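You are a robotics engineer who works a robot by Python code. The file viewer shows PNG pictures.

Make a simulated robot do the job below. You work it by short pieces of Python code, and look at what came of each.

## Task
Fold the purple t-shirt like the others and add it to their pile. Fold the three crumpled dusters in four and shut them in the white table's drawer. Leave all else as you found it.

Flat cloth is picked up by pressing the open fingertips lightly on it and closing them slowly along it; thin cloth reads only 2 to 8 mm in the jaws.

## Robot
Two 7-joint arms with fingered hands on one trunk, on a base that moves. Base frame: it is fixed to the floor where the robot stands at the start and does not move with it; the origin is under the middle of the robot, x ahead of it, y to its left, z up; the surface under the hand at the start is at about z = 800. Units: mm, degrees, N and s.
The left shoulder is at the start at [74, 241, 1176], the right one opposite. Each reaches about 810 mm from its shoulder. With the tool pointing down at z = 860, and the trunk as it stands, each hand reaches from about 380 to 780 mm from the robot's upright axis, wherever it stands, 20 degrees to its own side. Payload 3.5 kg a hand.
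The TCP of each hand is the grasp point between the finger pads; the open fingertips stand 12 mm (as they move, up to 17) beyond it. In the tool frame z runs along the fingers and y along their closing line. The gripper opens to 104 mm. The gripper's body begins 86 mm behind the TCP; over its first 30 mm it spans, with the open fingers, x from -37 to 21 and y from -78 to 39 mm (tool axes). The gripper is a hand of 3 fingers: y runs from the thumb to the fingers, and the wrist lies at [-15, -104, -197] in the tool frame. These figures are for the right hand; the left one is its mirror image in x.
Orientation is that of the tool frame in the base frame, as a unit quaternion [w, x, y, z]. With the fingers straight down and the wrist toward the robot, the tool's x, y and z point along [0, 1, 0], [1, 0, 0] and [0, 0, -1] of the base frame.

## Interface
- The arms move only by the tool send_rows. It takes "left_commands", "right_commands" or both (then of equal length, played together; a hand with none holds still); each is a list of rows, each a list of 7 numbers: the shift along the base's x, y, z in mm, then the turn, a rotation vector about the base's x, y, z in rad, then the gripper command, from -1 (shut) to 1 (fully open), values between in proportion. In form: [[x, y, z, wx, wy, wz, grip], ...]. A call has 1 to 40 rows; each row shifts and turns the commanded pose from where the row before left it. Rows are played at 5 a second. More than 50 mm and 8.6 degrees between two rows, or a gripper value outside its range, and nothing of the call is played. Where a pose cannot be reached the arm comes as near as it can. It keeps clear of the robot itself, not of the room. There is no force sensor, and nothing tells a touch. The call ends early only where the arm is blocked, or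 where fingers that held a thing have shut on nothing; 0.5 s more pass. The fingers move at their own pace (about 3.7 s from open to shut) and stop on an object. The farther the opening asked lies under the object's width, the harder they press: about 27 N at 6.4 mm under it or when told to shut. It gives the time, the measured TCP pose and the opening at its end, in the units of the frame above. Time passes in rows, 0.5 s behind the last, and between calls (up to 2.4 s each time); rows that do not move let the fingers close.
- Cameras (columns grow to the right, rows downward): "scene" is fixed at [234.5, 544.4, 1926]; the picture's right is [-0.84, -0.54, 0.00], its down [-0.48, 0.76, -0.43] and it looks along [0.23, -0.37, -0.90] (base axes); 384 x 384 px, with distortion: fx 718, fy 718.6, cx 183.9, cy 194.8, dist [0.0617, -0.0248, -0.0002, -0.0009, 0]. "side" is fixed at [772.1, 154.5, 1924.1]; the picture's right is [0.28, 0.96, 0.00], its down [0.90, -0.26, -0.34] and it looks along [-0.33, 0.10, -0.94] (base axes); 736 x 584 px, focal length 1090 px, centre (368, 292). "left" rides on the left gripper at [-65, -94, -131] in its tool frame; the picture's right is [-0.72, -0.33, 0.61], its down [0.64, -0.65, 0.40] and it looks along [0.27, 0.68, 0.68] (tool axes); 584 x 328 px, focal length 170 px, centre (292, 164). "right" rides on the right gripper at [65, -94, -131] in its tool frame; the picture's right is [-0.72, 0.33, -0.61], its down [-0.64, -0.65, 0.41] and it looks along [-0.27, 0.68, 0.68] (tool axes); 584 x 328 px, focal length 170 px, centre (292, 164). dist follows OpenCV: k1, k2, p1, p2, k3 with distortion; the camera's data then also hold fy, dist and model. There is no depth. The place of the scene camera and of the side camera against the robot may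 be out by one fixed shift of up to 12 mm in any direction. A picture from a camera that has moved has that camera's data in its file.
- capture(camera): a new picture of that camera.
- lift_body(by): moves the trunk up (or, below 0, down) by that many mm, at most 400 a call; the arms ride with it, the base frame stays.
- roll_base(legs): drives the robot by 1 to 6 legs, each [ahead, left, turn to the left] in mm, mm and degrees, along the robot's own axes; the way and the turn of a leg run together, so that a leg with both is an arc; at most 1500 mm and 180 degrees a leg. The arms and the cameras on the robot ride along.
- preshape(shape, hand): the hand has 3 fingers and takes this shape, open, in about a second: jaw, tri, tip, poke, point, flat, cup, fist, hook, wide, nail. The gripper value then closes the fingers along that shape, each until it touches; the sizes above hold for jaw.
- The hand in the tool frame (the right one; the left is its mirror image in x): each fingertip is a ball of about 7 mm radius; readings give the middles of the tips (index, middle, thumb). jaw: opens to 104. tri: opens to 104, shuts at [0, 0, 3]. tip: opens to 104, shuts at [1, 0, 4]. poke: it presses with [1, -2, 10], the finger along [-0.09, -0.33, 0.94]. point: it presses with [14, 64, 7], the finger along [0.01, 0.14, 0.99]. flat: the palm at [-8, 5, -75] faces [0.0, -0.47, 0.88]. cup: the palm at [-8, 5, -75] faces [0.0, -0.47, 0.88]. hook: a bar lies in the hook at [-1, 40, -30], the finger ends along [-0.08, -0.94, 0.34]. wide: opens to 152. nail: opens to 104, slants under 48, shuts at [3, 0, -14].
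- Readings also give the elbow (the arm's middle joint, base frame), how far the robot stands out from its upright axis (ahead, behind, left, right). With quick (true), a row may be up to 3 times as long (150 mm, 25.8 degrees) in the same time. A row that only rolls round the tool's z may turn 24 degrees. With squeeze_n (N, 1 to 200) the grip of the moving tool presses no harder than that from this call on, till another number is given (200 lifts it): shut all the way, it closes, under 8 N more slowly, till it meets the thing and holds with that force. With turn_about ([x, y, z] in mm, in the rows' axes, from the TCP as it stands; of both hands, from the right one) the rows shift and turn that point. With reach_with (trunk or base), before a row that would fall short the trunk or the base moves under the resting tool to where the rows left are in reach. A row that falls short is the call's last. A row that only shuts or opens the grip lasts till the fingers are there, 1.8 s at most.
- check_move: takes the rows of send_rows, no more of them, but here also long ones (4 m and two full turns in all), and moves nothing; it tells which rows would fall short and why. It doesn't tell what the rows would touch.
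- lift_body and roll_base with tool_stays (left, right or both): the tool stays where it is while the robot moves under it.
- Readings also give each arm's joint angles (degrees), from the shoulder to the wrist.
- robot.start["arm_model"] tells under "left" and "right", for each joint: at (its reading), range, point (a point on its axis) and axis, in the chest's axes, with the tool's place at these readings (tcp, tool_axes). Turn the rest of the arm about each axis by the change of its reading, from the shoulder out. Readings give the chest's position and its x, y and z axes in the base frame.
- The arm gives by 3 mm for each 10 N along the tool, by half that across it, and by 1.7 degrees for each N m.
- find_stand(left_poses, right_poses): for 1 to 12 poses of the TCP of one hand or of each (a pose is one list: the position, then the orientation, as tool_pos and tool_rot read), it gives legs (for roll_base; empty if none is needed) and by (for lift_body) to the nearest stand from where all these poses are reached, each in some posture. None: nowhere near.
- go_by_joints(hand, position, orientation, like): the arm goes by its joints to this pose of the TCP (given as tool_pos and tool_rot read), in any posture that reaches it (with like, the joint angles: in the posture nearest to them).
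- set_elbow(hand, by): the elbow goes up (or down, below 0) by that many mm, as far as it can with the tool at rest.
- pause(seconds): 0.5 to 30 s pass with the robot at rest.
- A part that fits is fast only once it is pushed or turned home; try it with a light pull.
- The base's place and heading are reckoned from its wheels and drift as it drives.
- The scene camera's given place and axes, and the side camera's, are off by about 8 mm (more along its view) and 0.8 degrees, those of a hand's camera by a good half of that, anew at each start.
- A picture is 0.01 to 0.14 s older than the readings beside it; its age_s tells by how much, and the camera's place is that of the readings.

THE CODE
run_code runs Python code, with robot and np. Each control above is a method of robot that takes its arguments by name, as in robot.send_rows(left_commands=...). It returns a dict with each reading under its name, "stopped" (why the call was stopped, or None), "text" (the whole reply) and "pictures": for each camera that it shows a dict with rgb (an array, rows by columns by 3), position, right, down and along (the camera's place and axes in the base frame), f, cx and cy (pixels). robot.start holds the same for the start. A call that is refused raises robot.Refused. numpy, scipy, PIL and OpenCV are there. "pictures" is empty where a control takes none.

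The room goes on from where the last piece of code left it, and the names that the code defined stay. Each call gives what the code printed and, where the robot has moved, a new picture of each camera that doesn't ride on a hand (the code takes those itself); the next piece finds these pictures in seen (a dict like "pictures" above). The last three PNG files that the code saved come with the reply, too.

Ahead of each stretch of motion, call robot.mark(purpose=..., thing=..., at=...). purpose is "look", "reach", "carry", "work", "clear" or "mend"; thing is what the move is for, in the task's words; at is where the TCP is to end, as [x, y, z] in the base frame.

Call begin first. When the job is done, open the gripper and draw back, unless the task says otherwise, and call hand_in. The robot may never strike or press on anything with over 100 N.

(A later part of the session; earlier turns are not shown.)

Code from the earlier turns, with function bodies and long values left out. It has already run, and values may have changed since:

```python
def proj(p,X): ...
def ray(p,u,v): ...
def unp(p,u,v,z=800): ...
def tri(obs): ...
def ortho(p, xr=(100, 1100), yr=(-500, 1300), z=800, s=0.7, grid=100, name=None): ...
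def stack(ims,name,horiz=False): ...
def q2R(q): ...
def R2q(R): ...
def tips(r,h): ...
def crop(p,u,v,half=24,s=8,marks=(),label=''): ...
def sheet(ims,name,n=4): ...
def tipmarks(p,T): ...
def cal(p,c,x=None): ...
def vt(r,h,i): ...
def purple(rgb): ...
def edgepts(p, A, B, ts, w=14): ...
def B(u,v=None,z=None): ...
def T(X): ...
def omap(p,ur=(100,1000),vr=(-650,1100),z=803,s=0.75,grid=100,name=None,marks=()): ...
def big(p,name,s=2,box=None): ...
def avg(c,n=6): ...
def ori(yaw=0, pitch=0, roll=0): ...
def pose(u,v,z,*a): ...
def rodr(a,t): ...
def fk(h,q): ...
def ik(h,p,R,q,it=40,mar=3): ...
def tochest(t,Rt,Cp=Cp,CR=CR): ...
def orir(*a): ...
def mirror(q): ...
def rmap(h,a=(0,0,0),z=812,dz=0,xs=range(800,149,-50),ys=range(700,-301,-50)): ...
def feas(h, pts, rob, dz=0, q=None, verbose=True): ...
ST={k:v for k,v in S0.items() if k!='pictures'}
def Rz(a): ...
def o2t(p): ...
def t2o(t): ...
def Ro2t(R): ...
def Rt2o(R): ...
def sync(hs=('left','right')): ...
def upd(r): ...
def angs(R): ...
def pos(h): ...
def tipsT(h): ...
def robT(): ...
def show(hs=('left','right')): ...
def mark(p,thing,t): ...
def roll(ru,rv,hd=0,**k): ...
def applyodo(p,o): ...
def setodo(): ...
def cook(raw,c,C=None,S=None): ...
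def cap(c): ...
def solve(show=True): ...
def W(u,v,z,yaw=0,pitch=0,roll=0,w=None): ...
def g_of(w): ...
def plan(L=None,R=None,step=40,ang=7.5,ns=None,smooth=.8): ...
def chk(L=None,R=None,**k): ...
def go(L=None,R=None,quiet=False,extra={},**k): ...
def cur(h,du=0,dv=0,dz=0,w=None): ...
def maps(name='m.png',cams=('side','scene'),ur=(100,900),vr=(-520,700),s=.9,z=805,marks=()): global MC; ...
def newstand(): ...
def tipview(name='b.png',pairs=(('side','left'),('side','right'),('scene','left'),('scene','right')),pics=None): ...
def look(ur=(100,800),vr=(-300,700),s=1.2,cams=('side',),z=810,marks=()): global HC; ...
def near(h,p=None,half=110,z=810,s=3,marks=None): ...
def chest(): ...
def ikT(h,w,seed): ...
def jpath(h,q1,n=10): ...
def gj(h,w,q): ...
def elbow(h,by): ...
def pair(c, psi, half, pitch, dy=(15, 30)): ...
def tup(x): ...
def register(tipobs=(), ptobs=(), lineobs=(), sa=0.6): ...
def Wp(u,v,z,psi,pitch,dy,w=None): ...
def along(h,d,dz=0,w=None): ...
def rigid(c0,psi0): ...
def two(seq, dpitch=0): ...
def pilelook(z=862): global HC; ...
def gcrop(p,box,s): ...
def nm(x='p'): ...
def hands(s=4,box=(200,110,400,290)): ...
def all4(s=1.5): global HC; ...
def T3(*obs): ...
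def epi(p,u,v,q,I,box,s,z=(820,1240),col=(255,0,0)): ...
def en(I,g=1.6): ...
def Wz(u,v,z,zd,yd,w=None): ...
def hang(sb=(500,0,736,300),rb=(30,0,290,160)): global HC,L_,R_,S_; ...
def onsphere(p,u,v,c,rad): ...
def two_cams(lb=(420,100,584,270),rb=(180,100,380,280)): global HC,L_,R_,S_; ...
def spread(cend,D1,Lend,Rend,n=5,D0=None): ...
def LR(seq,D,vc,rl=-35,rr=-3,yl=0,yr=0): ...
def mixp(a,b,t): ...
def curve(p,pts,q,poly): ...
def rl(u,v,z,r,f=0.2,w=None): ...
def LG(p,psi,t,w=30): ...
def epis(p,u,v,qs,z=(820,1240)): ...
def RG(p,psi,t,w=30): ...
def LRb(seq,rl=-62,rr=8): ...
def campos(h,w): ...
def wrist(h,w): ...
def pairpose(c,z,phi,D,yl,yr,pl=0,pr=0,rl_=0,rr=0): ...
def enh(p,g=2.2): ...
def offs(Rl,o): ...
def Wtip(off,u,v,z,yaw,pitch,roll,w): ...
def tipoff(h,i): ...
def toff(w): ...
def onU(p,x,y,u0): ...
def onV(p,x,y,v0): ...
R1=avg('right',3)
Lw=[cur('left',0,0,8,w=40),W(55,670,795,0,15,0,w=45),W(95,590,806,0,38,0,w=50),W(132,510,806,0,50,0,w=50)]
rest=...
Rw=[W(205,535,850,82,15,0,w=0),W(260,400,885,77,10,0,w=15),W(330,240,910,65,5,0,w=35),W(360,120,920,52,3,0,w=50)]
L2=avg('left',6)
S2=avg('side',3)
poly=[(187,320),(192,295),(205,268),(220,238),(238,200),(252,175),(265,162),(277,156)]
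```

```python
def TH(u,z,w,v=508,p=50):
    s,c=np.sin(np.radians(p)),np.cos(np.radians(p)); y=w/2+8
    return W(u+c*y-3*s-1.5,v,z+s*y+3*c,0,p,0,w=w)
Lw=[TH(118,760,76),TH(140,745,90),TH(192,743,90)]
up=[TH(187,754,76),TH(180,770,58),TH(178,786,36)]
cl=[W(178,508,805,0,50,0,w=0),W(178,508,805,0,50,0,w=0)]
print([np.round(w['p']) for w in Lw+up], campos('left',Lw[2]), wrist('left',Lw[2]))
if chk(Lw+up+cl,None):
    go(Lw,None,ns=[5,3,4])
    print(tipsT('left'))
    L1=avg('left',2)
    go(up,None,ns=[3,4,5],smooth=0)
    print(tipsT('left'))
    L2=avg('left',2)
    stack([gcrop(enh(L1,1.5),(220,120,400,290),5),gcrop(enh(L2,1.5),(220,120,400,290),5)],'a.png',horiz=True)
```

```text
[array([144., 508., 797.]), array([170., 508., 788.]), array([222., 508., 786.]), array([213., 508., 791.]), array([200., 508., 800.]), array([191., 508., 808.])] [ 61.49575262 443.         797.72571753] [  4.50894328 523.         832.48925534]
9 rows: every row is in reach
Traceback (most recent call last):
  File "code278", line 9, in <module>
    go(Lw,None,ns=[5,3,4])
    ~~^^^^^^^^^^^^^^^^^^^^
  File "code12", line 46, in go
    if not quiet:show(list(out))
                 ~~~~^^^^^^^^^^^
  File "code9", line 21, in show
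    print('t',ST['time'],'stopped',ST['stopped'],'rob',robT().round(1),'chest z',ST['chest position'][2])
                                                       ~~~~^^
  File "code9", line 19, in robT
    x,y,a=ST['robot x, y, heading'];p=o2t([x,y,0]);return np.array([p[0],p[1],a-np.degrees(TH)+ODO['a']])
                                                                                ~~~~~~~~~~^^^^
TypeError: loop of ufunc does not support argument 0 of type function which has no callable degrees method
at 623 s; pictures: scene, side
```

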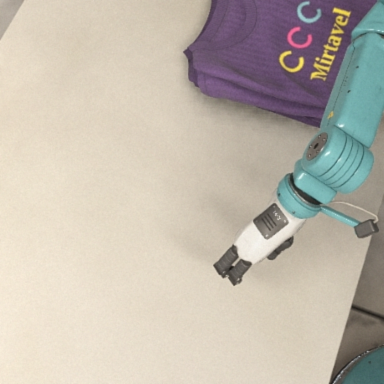

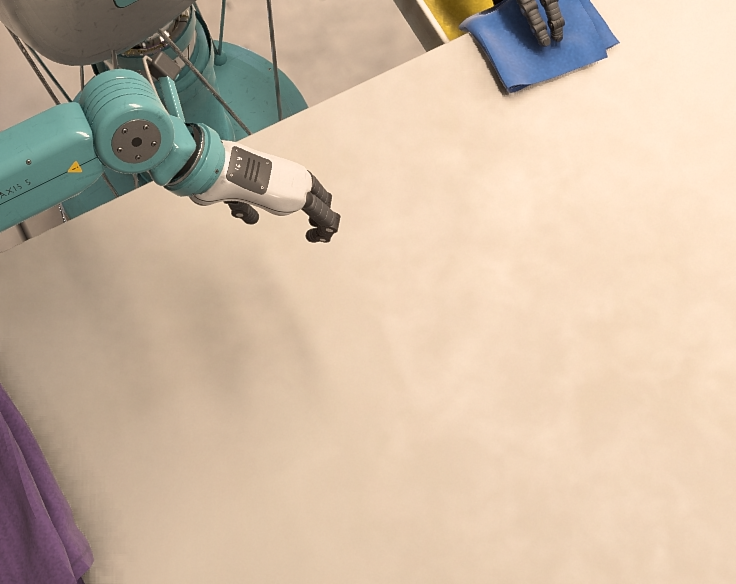

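```python
Wth=TH
d=B([1000.,0,0])-B([0.,0,0]); TH=float(np.arctan2(d[1],d[0])); print(np.degrees(TH))
show(('left',)); print(tipsT('left'))
L1=avg('left',3)
gcrop(enh(L1,1.5),(220,110,420,310),5).save('a.png')
for X in [(167,480,767.5),(167,495,767.5),(167,508,767.5),(159,490,783),(165,443,768)]: print(X,np.round(proj(L1,B(X)),1))
```

```text
11.799999999999999
t 623.3 stopped None rob [-113.1  118.5   20.9] chest z 1177.7
  left [223.9 506.9 784.9] [ 0.  50.  -0.1] w 91.5 err [ 1.6 -1.1 -0.6] tipz [822.  822.  742.9] q [ -15   14    6  105  115  -24 -102]
[[259.96250436 501.26840035 821.98455737]
 [260.37125178 517.9687845  821.99429168]
 [191.89622686 508.28329688 742.92892447]]
(167, 480, 767.5) [319.6 219.1]
(167, 495, 767.5) [303.6 230.6]
(167, 508, 767.5) [290.6 240. ]
(159, 490, 783) [291.9 214.1]
(165, 443, 768) [364.  187.1]
at 623 s; pictures: a.png
```

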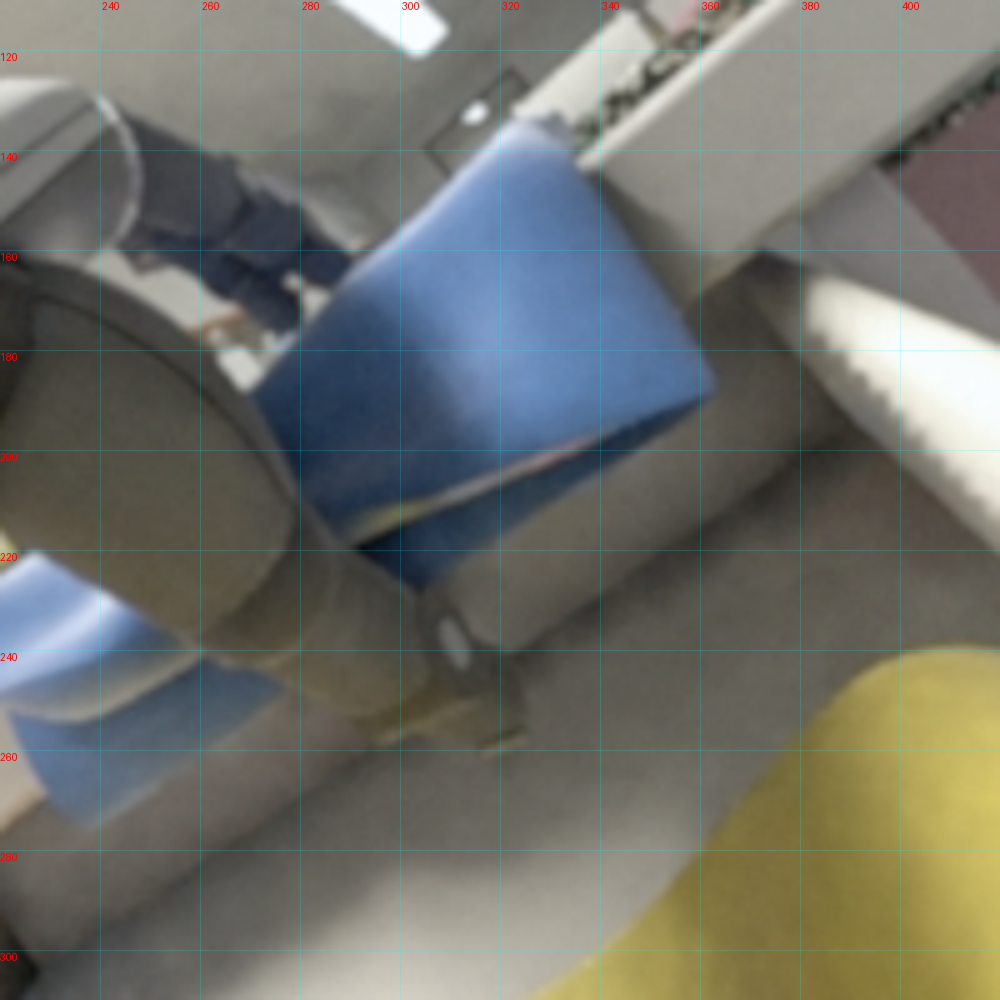

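```python
go(up,None,ns=[3,4,5],smooth=0)
print(tipsT('left'))
L2=avg('left',2)
gcrop(enh(L2,1.5),(220,110,420,310),5).save('a.png')
```

```text
t 626.3 stopped None rob [-113.1  118.5   20.9] chest z 1177.7
  left [192.2 507.3 807.8] [ 0.  50.  -0.1] w 35.8 err [ 1.3 -0.7 -0. ] tipz [823.2 824.  786.8] q [-22  16   9 113 115 -23 -99]
[[211.17785855 501.45324526 823.23257919]
 [210.94917115 518.35439142 824.03815988]
 [178.00539206 507.66648772 786.82772943]]
at 626 s; pictures: scene, side, a.png
```

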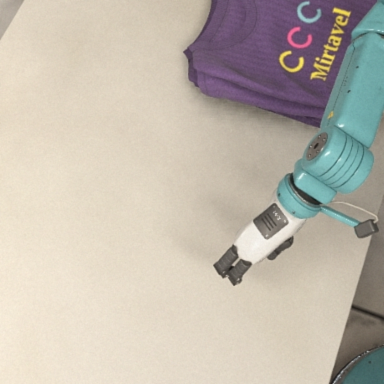

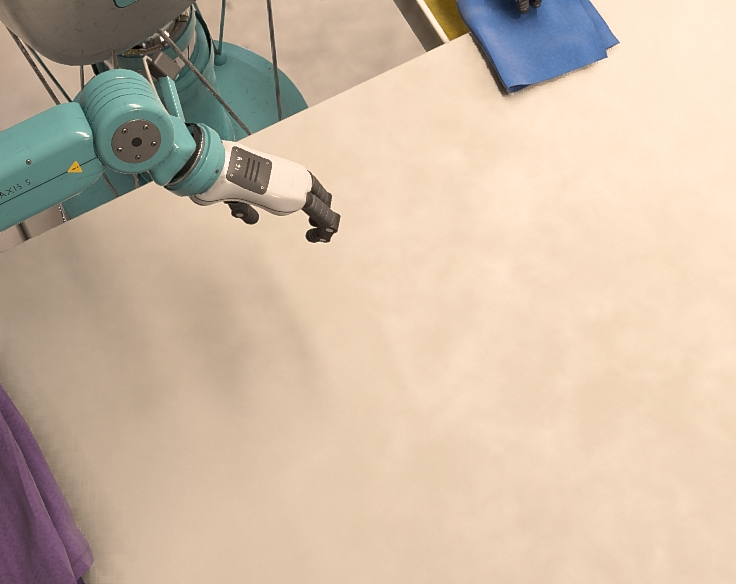

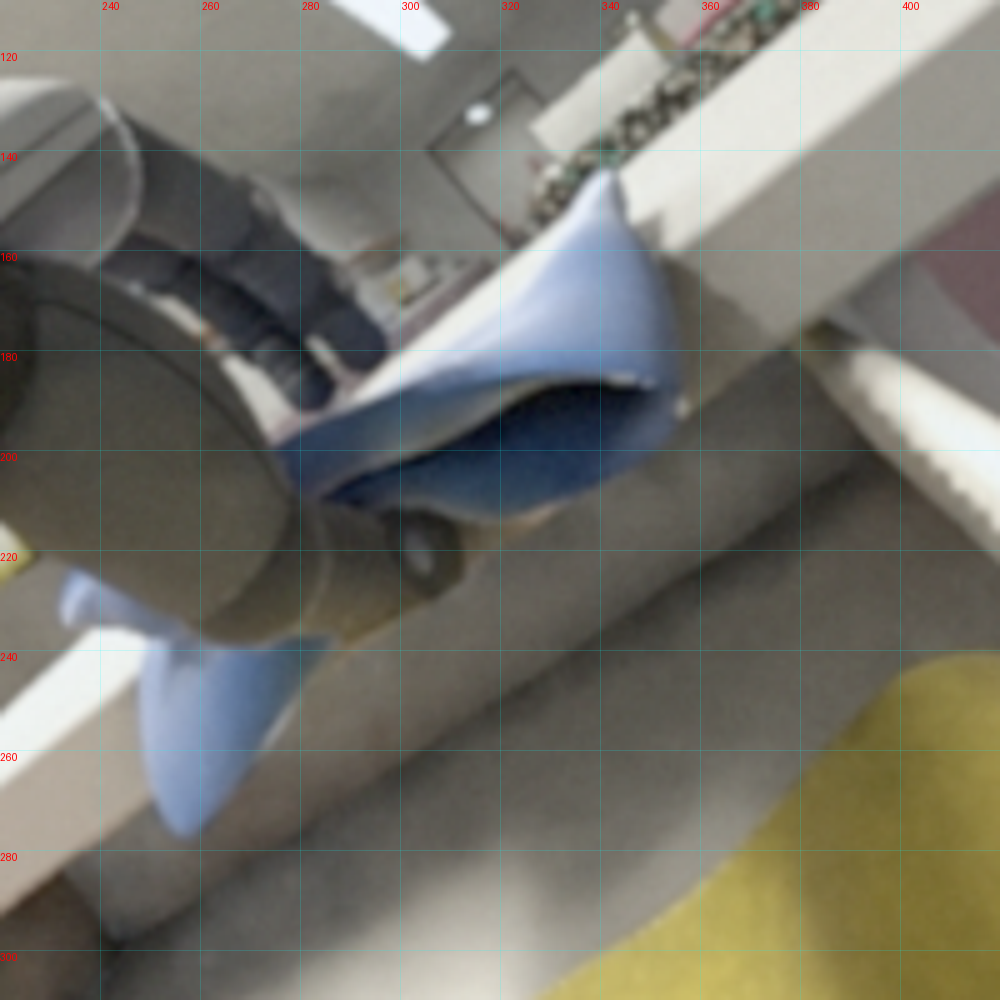

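```python
cl=[W(186,508,810,0,50,0,w=18),W(178,508,807,0,50,0,w=0),W(178,508,807,0,50,0,w=0)]
go(cl,None,ns=[4,4,1],smooth=0)
print(tipsT('left'))
L2=avg('left',2); S2=avg('side',2)
stack([gcrop(enh(L2,1.5),(220,110,420,300),5),gcrop(S2,(440,0,640,110),5)],'a.png')
```

```text
t 628.7 stopped None rob [-113.1  118.5   20.9] chest z 1177.7
  left [179.2 507.2 808.1] [-0.  50.2 -0.1] w 6.1 err [ 1.2 -0.8  1.1] tipz [813.4 812.9 801.9] q [ -24   15   11  113  117  -25 -100]
[[187.09188302 502.92257821 813.36457556]
 [187.2137512  518.72184402 812.85629619]
 [176.48714039 507.51143854 801.89104975]]
at 629 s; pictures: scene, side, a.png
```

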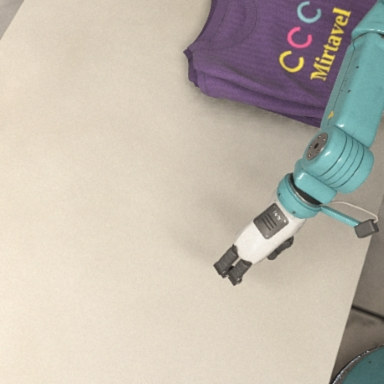

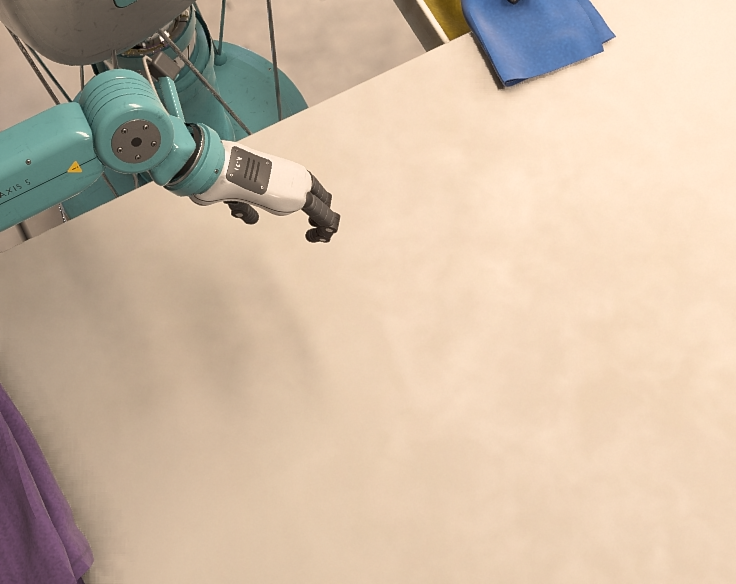

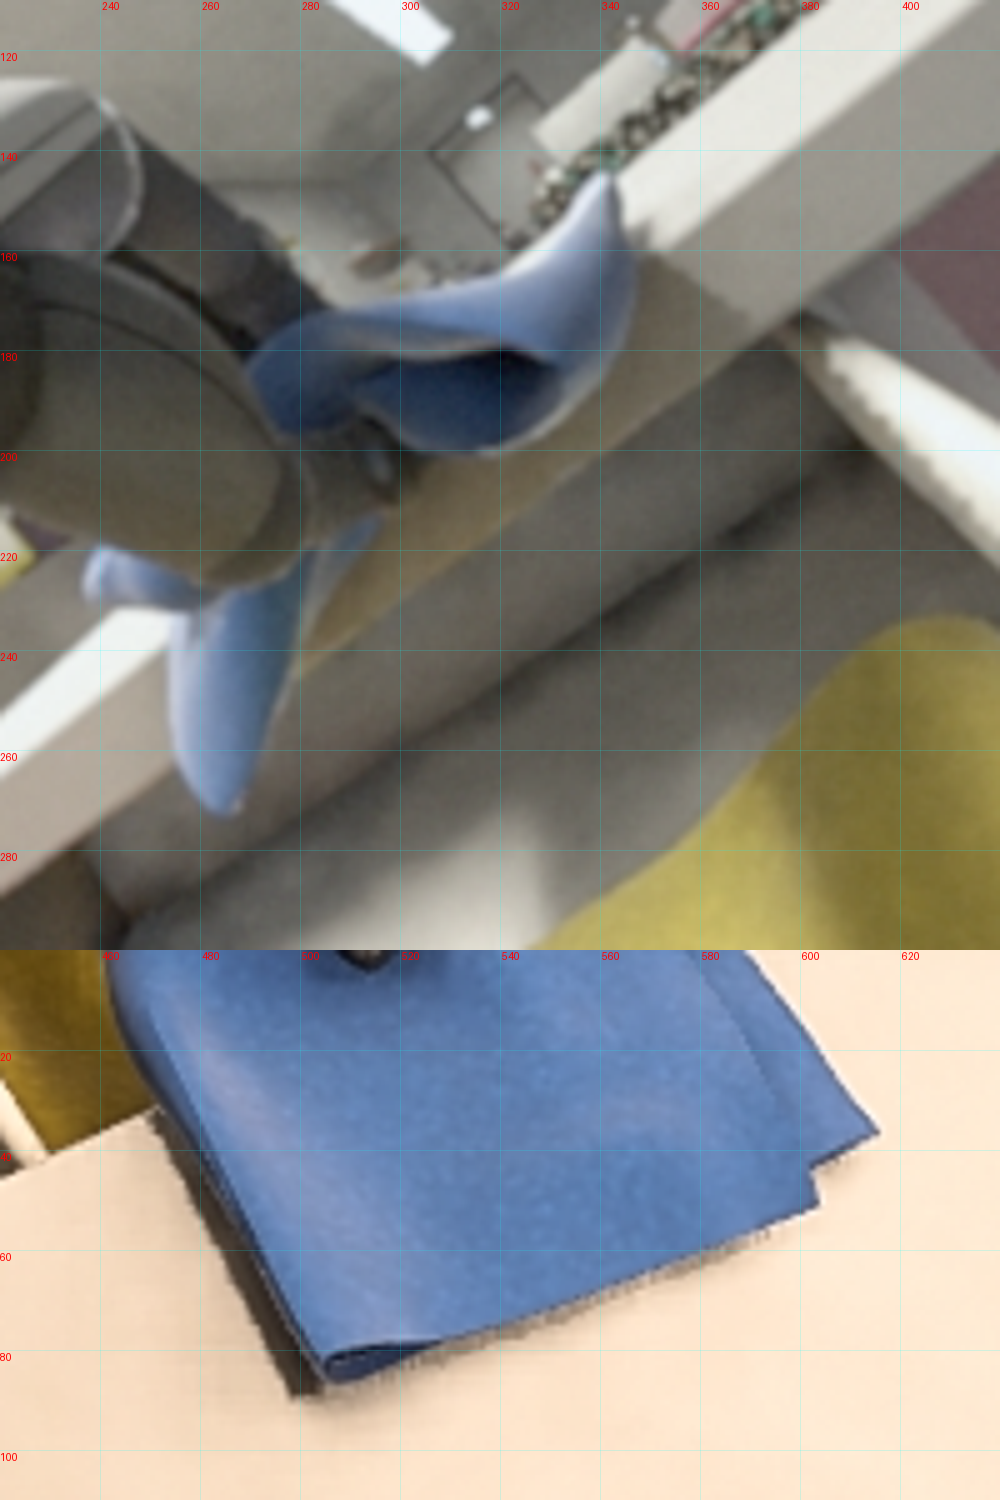

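```python
mark('carry','blue duster: into the drawer',(78,518,724))
Lw=[W(146,511,800,0,42,0,w=0),W(112,516,775,0,30,0,w=0),W(78,518,752,0,18,0,w=0)]
if chk(Lw+[W(80,518,724,0,12,0,w=0)],None):
    go(Lw,None,ns=[3,3,4])
    L2=avg('left',2)
    gcrop(enh(L2,1.3),(180,60,480,328),4).save('a.png')
```

```text
7 rows: every row is in reach
t 631.5 stopped None rob [-113.1  118.5   20.9] chest z 1178.1
  left [ 79.1 517.4 751.2] [-0.1 18.3  0.1] w 4.2 err [ 1.1 -0.6 -0.8] tipz [750.4 750.3 746.9] q [-36  72 -15 125 132  23 -81]
at 632 s; pictures: scene, side, a.png
```

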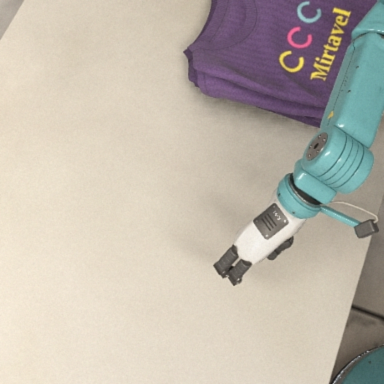

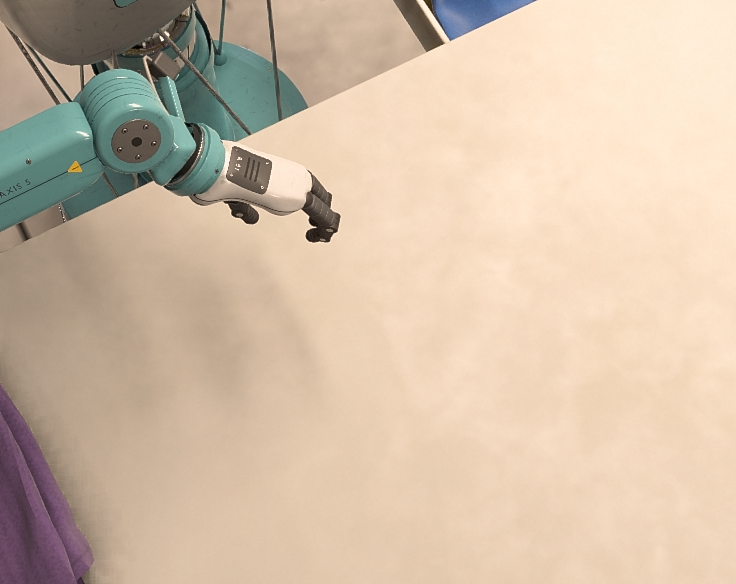

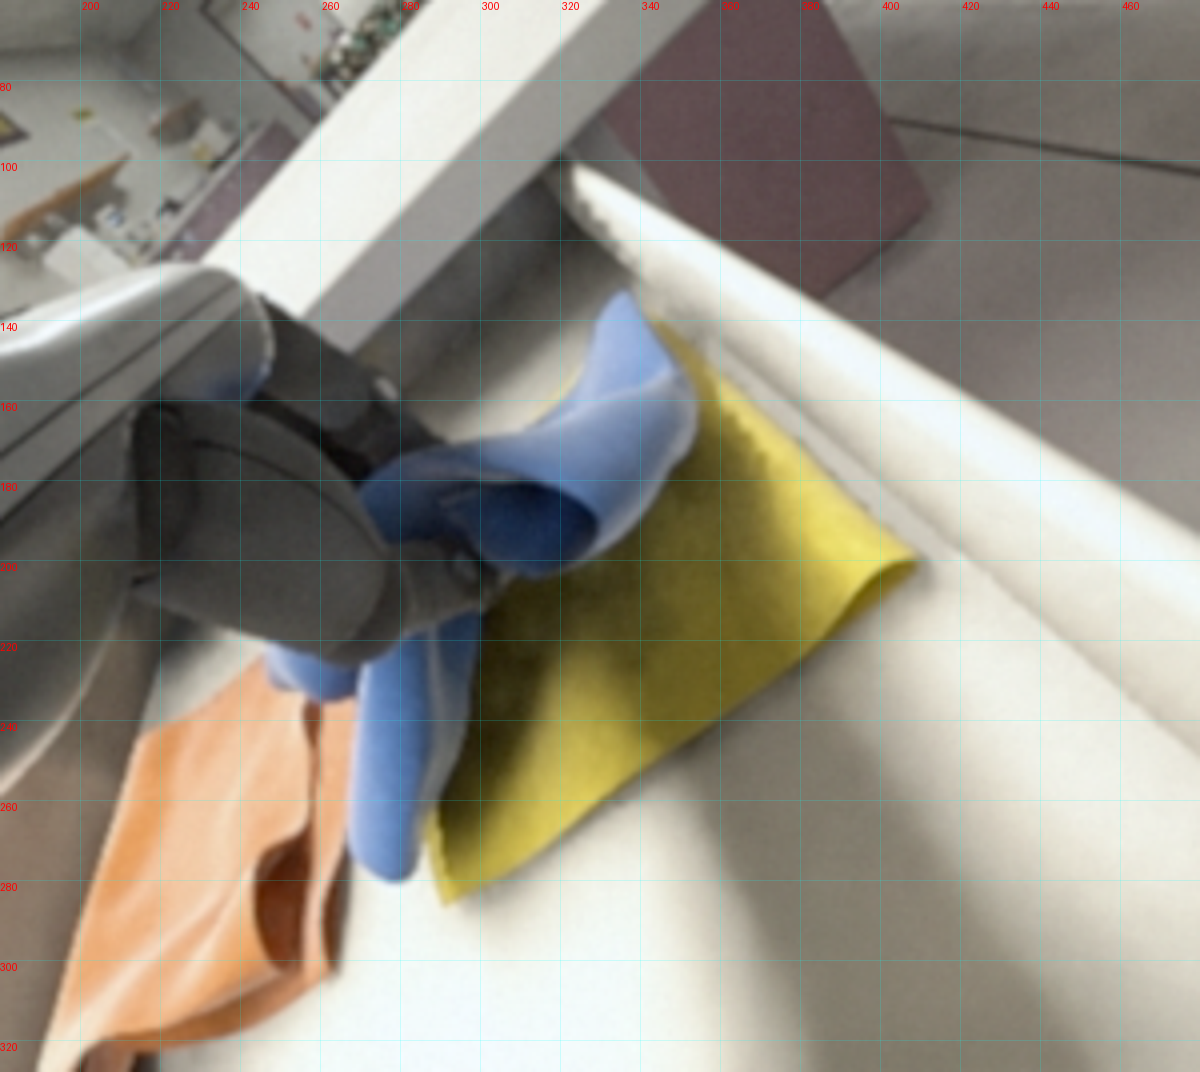

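```python
go([W(77,518,726,0,14,0,w=0)],None,ns=[5])
L1=avg('left',2)
mark('clear','blue duster: let go',(36,525,780))
go([W(67,518,727,0,8,0,w=26),W(32,518,729,0,3,0,w=32),W(36,535,780,0,2,0,w=40)],None,ns=[6,5,3])
L2=avg('left',3)
stack([gcrop(enh(L1,1.4),(230,100,420,310),4),gcrop(enh(L2,1.4),(230,100,420,310),4)],'a.png',horiz=True)
a=omap(L2,(0,260),(410,700),714,3.2,50); a.save('b.png')
```

```text
t 633.0 stopped None rob [-113.1  118.5   20.9] chest z 1178.1
  left [ 78.6 517.4 725.7] [-0.2 14.   0.1] w 4.2 err [ 1.6 -0.5 -0.3] tipz [724.3 724.2 721.9] q [-25  72 -27 122 142  23 -89]
t 636.1 stopped None rob [-113.1  118.5   20.9] chest z 1178.1
  left [ 37.3 534.7 779.7] [ 0.   2.2 -0.2] w 39.7 err [ 1.3 -0.3 -0.3] tipz [776.5 776.8 775.3] q [-20 100 -36 135 151  30 -75]
at 636 s; pictures: scene, side, a.png, b.png
```

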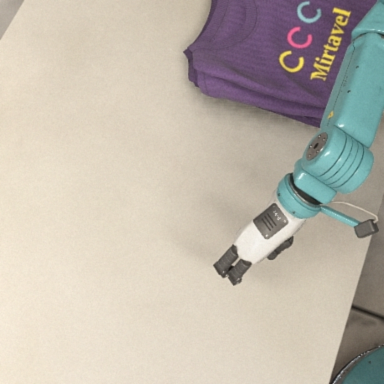

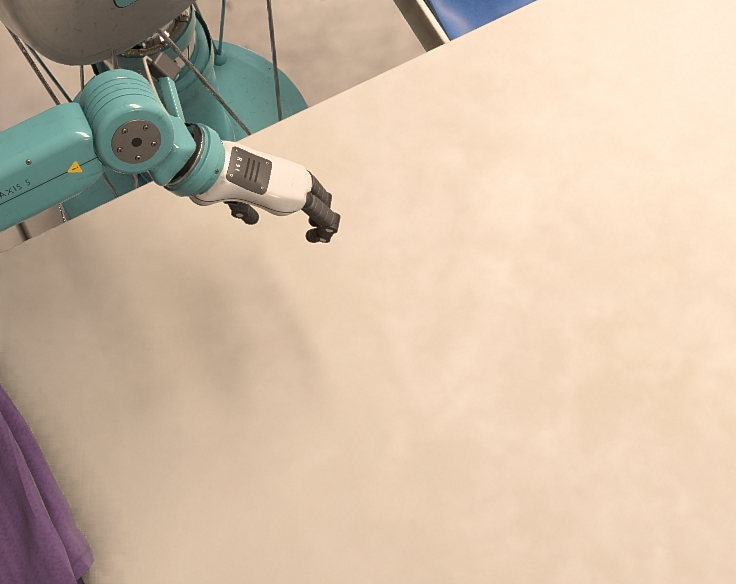

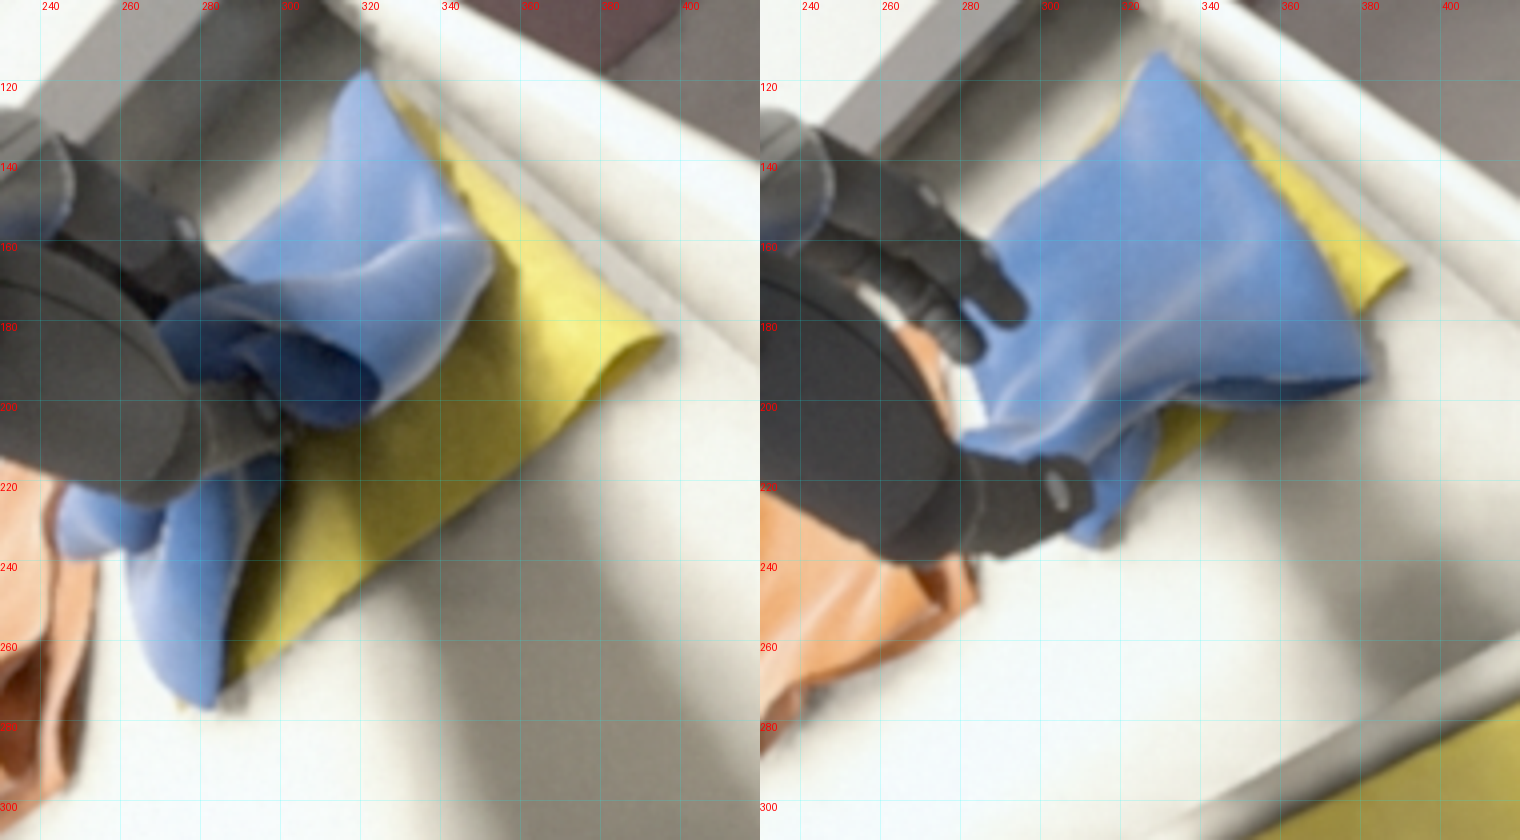

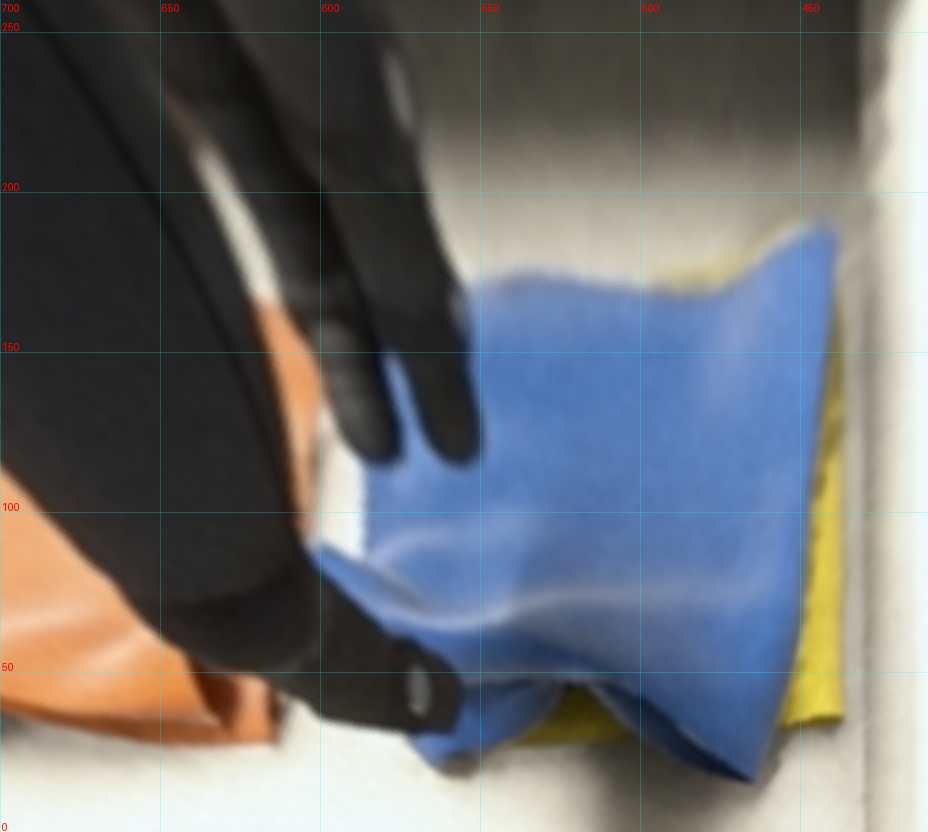

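```python
L1=avg('left',4)
Lw=[W(55,535,785,-45,1,0,w=56),W(55,522,770,-88,0.5,0,w=62)]
chk(Lw+[W(50,520,718,-88,0.5,0,w=62),W(50,520,718,-88,0.5,0,w=100),W(40,540,800,-60,5,0,w=60),W(-60,580,815,-10,20,0,w=30)],None)
```

```text
27 rows: left hand would fall short: row 15 (row 15: joint 1, 5 at its end (1 is at the shoulder); short by 21.0 mm and 0.0 degrees; another posture of the arm reaches the last pose; with reach_with the robot looks for a place from which the rows are in reach)
at 636 s; pictures: scene, side
```

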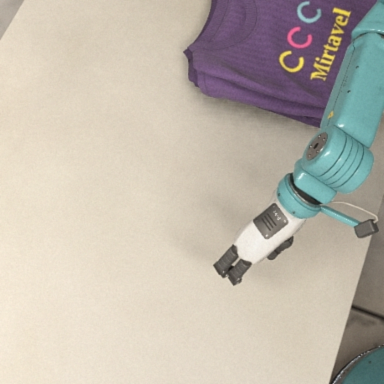

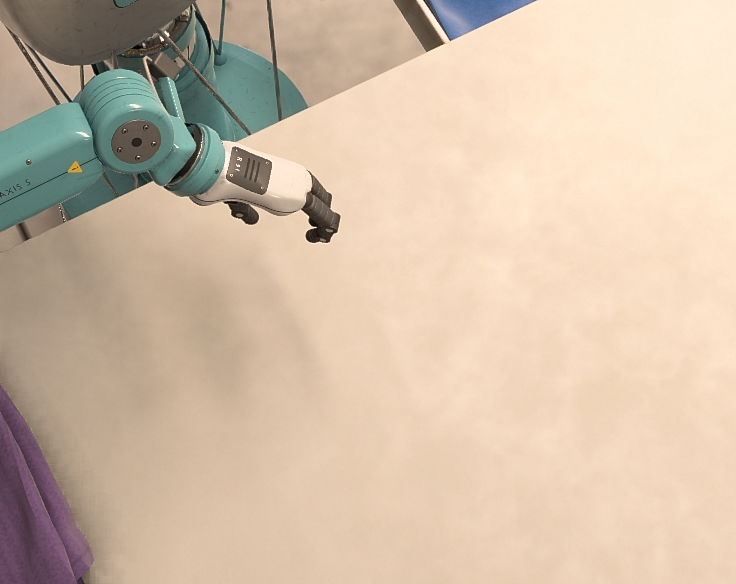

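```python
wt=W(55,522,778,-88,0.5,0,w=40)
res=ikT('left',wt,np.array([32,75,-62,112,106,-57,-99.])); print(res)
q1=res[0] if isinstance(res,tuple) else res
print(jpath('left',np.array(q1),10))
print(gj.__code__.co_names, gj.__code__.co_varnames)
```

```text
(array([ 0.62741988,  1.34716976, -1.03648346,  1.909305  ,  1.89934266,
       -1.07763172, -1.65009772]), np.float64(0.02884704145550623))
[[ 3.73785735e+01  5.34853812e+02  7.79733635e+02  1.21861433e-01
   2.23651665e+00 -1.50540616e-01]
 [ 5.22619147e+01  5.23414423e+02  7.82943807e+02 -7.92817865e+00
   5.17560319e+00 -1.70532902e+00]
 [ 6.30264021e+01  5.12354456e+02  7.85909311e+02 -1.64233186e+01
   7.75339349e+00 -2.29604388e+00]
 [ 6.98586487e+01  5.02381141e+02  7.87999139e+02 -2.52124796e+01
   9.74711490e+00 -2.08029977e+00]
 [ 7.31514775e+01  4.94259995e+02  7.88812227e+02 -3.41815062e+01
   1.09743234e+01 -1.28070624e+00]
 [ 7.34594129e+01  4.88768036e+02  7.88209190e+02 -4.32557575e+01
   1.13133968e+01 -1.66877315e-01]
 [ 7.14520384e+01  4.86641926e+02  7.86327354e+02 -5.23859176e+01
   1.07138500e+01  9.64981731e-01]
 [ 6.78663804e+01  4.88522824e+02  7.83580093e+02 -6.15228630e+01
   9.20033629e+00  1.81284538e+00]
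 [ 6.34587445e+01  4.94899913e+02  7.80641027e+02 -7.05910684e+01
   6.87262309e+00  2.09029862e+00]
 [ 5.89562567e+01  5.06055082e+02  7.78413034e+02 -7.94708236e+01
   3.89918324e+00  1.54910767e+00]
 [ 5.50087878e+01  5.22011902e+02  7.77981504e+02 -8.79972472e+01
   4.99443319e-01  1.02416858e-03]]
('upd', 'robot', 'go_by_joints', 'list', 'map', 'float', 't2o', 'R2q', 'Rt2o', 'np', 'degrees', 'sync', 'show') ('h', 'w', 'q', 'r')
at 636 s; pictures: none, as the robot has not moved
```

```python
mark('reach','blue duster: near edge, to smooth it',(50,520,720))
gj('left',wt,np.array(q1))
L2=avg('left',4)
stack([gcrop(enh(L1,1.5),(260,100,420,260),5),gcrop(enh(L2,1.5),(240,130,400,290),5)],'a.png',horiz=True)
a=omap(L2,(0,260),(410,700),714,3.2,50); a.save('b.png')
```

```text
t 638.5 stopped None rob [-113.1  118.5   20.9] chest z 1178.3
  left [ 54.5 522.4 778.1] [-88.1   0.3  -0. ] w 39.7 err [0. 0. 0.] tipz [774.1 774.3 774.6] q [ 32  77 -55 110 108 -63 -94]
at 638 s; pictures: scene, side, a.png, b.png
```

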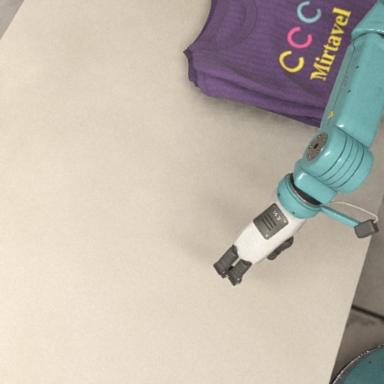

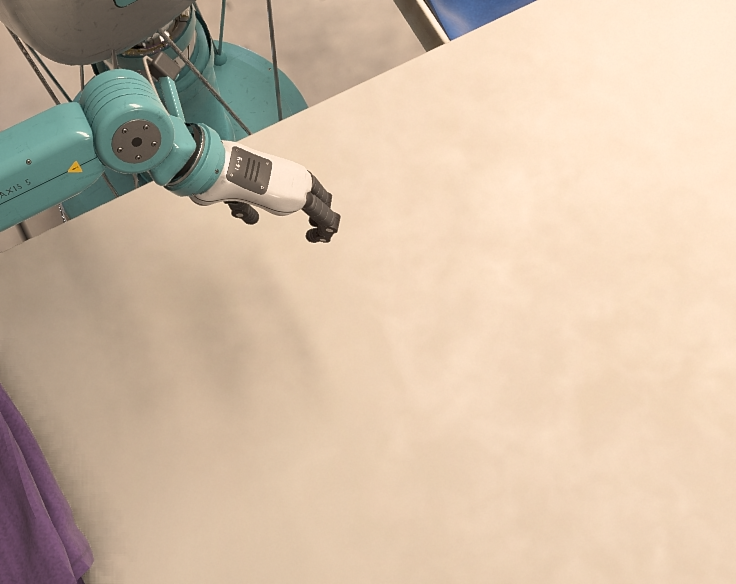

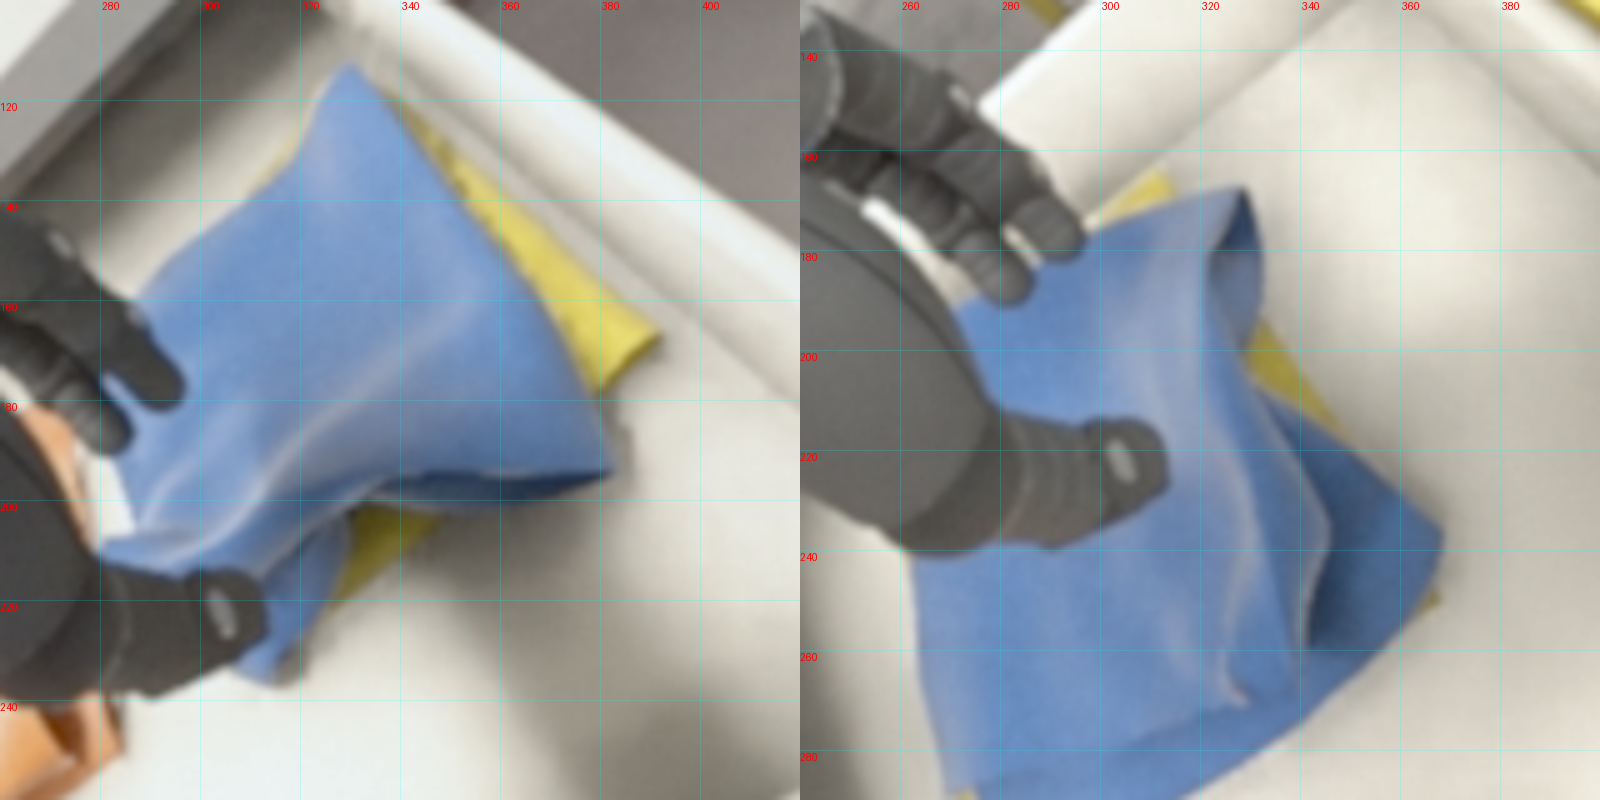

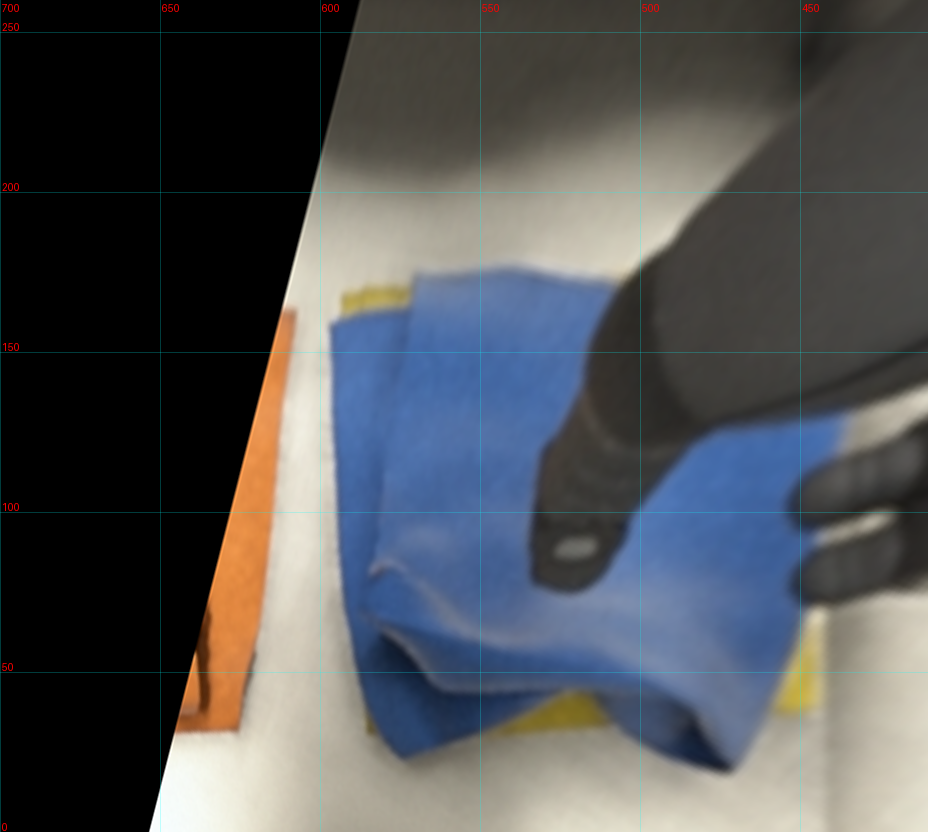

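```python
print(T3((L1,279,209),(L2,330,271)))
print(T3((L1,382.5,194),(L2,329,167.5)))
print(T3((L1,314,237),(L2,369,238)))
curve(L1,[(365,194),(345,195),(332,198),(320,205),(312,213)],L2,[(329,167.5),(323,178),(321,187),(324,198),(331,208),(340,222),(346,235),(343,246),(340,262)])
print('crest');curve(L1,[(345,167),(325,180),(312,198),(300,211),(290,213)],L2,[(310,180),(316,205),(327,225),(331,238),(327,252),(325,266)])
print('far spine',[np.round(T(unp(L1,330,113,z))) for z in (720,730,740)])
gcrop(enh(L2,1.7),(290,190,380,290),9).save('a.png')
```

```text
[(279, 209), (330, 271)] [ 72. 588. 736.] [1.7 1.7] dist to left TCP 80.0
[ 71.53318364 588.26886174 736.0798267 ]
[(382.5, 194), (329, 167.5)] [ 20. 465. 704.] [0. 0.] dist to left TCP 100.0
[ 19.97669877 464.68148417 704.47310269]
[(314, 237), (369, 238)] [ 27. 572. 697.] [0.2 0.2] dist to left TCP 99.0
[ 26.91664499 572.00431156 697.44214783]
(365, 194) [ 25.4 479.4 718.8] 0.0 325.9 172.9
(345, 195) [ 30.4 496.6 735.1] 0.0 322.6 179.9
(332, 198) [ 30.  508.4 747.6] 0.0 321.8 183.3
(320, 205) [ 38.8 528.8 736. ] 0.0 328.1 203.9
(312, 213) [ 37.9 544.1 733.5] 0.0 335.7 215.2
crest
(345, 167) [ 52.7 479.1 735. ] 7.0 310.0 180.0
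(325, 180) [ 40.3 501.8 761.8] 3.7 310.0 180.0
(312, 198) [ 99.1 559.8 668.7] 0.0 326.3 256.8
(300, 211) [ 55.4 561.2 728.7] 1.2 331.0 238.0
(290, 213) [ 49.3 566.5 746.7] 0.2 331.0 238.0
far spine [array([179., 440., 720.]), array([167., 442., 730.]), array([154., 443., 740.])]
at 638 s; pictures: a.png
```

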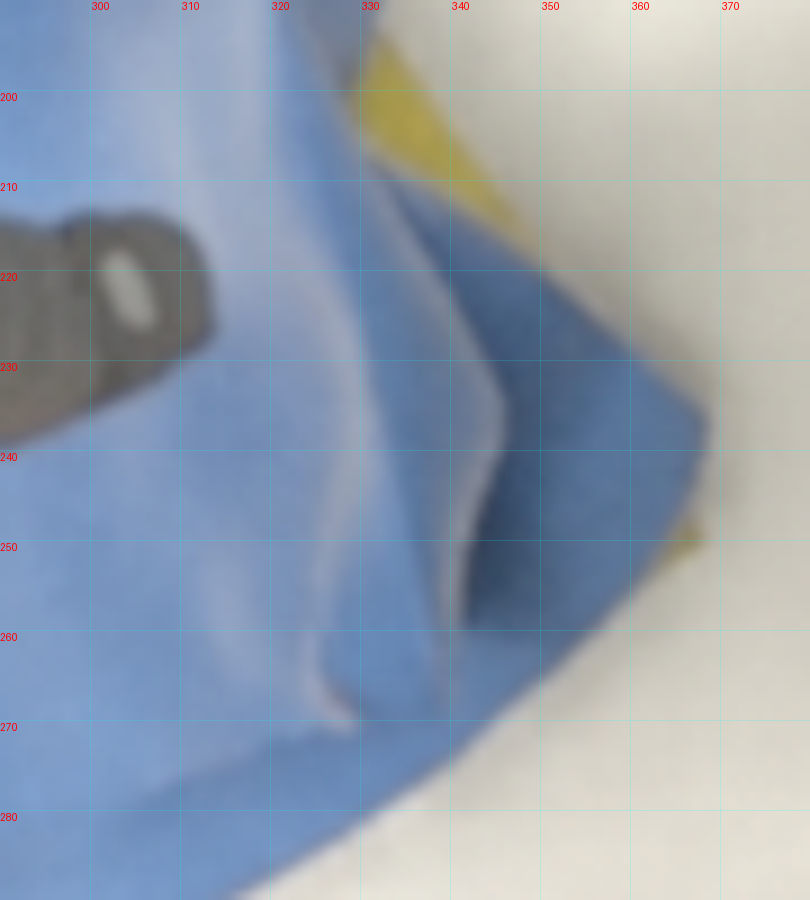

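```python
show()
print(ST.keys() if isinstance(ST,dict) else ST)
pl=avg('left',4); ps=avg('scene',4); pd=avg('side',4)
from PIL import Image
Image.fromarray(np.clip(pl['rgb'],0,255).astype(np.uint8)).resize((1168,656),Image.LANCZOS).save('a.png')
Image.fromarray(np.clip(ps['rgb'],0,255).astype(np.uint8)).resize((768,768),Image.LANCZOS).save('b.png')
Image.fromarray(np.clip(pd['rgb'],0,255).astype(np.uint8)).save('c.png')
```

```text
t 638.5 stopped None rob [-113.1  118.5   20.9] chest z 1178.3
  left [ 54.5 522.4 778.1] [-88.1   0.3  -0. ] w 39.7 err [0. 0. 0.] tipz [774.1 774.3 774.6] q [ 32  77 -55 110 108 -63 -94]
  right [362.6 118.3 920.1] [52.1  3.  -0.2] w 49.0 err [ 2.6 -1.6  0.1] tipz [917.8 917.9 916.6] q [ 72  61 -74 132  49 -62  44]
dict_keys(['stopped', 'text', 'time', 'left_tool_pos', 'left_tool_rot', 'left_grip_width', 'left_shape', 'left_fingertips', 'left_joint angles', 'left_elbow', 'right_tool_pos', 'right_tool_rot', 'right_grip_width', 'right_shape', 'right_fingertips', 'right_joint angles', 'right_elbow', 'trunk travel left (down, up)', 'robot x, y, heading', 'stands out', 'chest position', 'chest axes', 'arm_model', "left joints allow a turn about the tool's z of", "right joints allow a turn about the tool's z of", 'left hand out of reach, approached as far as the arm can'])
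at 638 s; pictures: a.png, b.png, c.png
```

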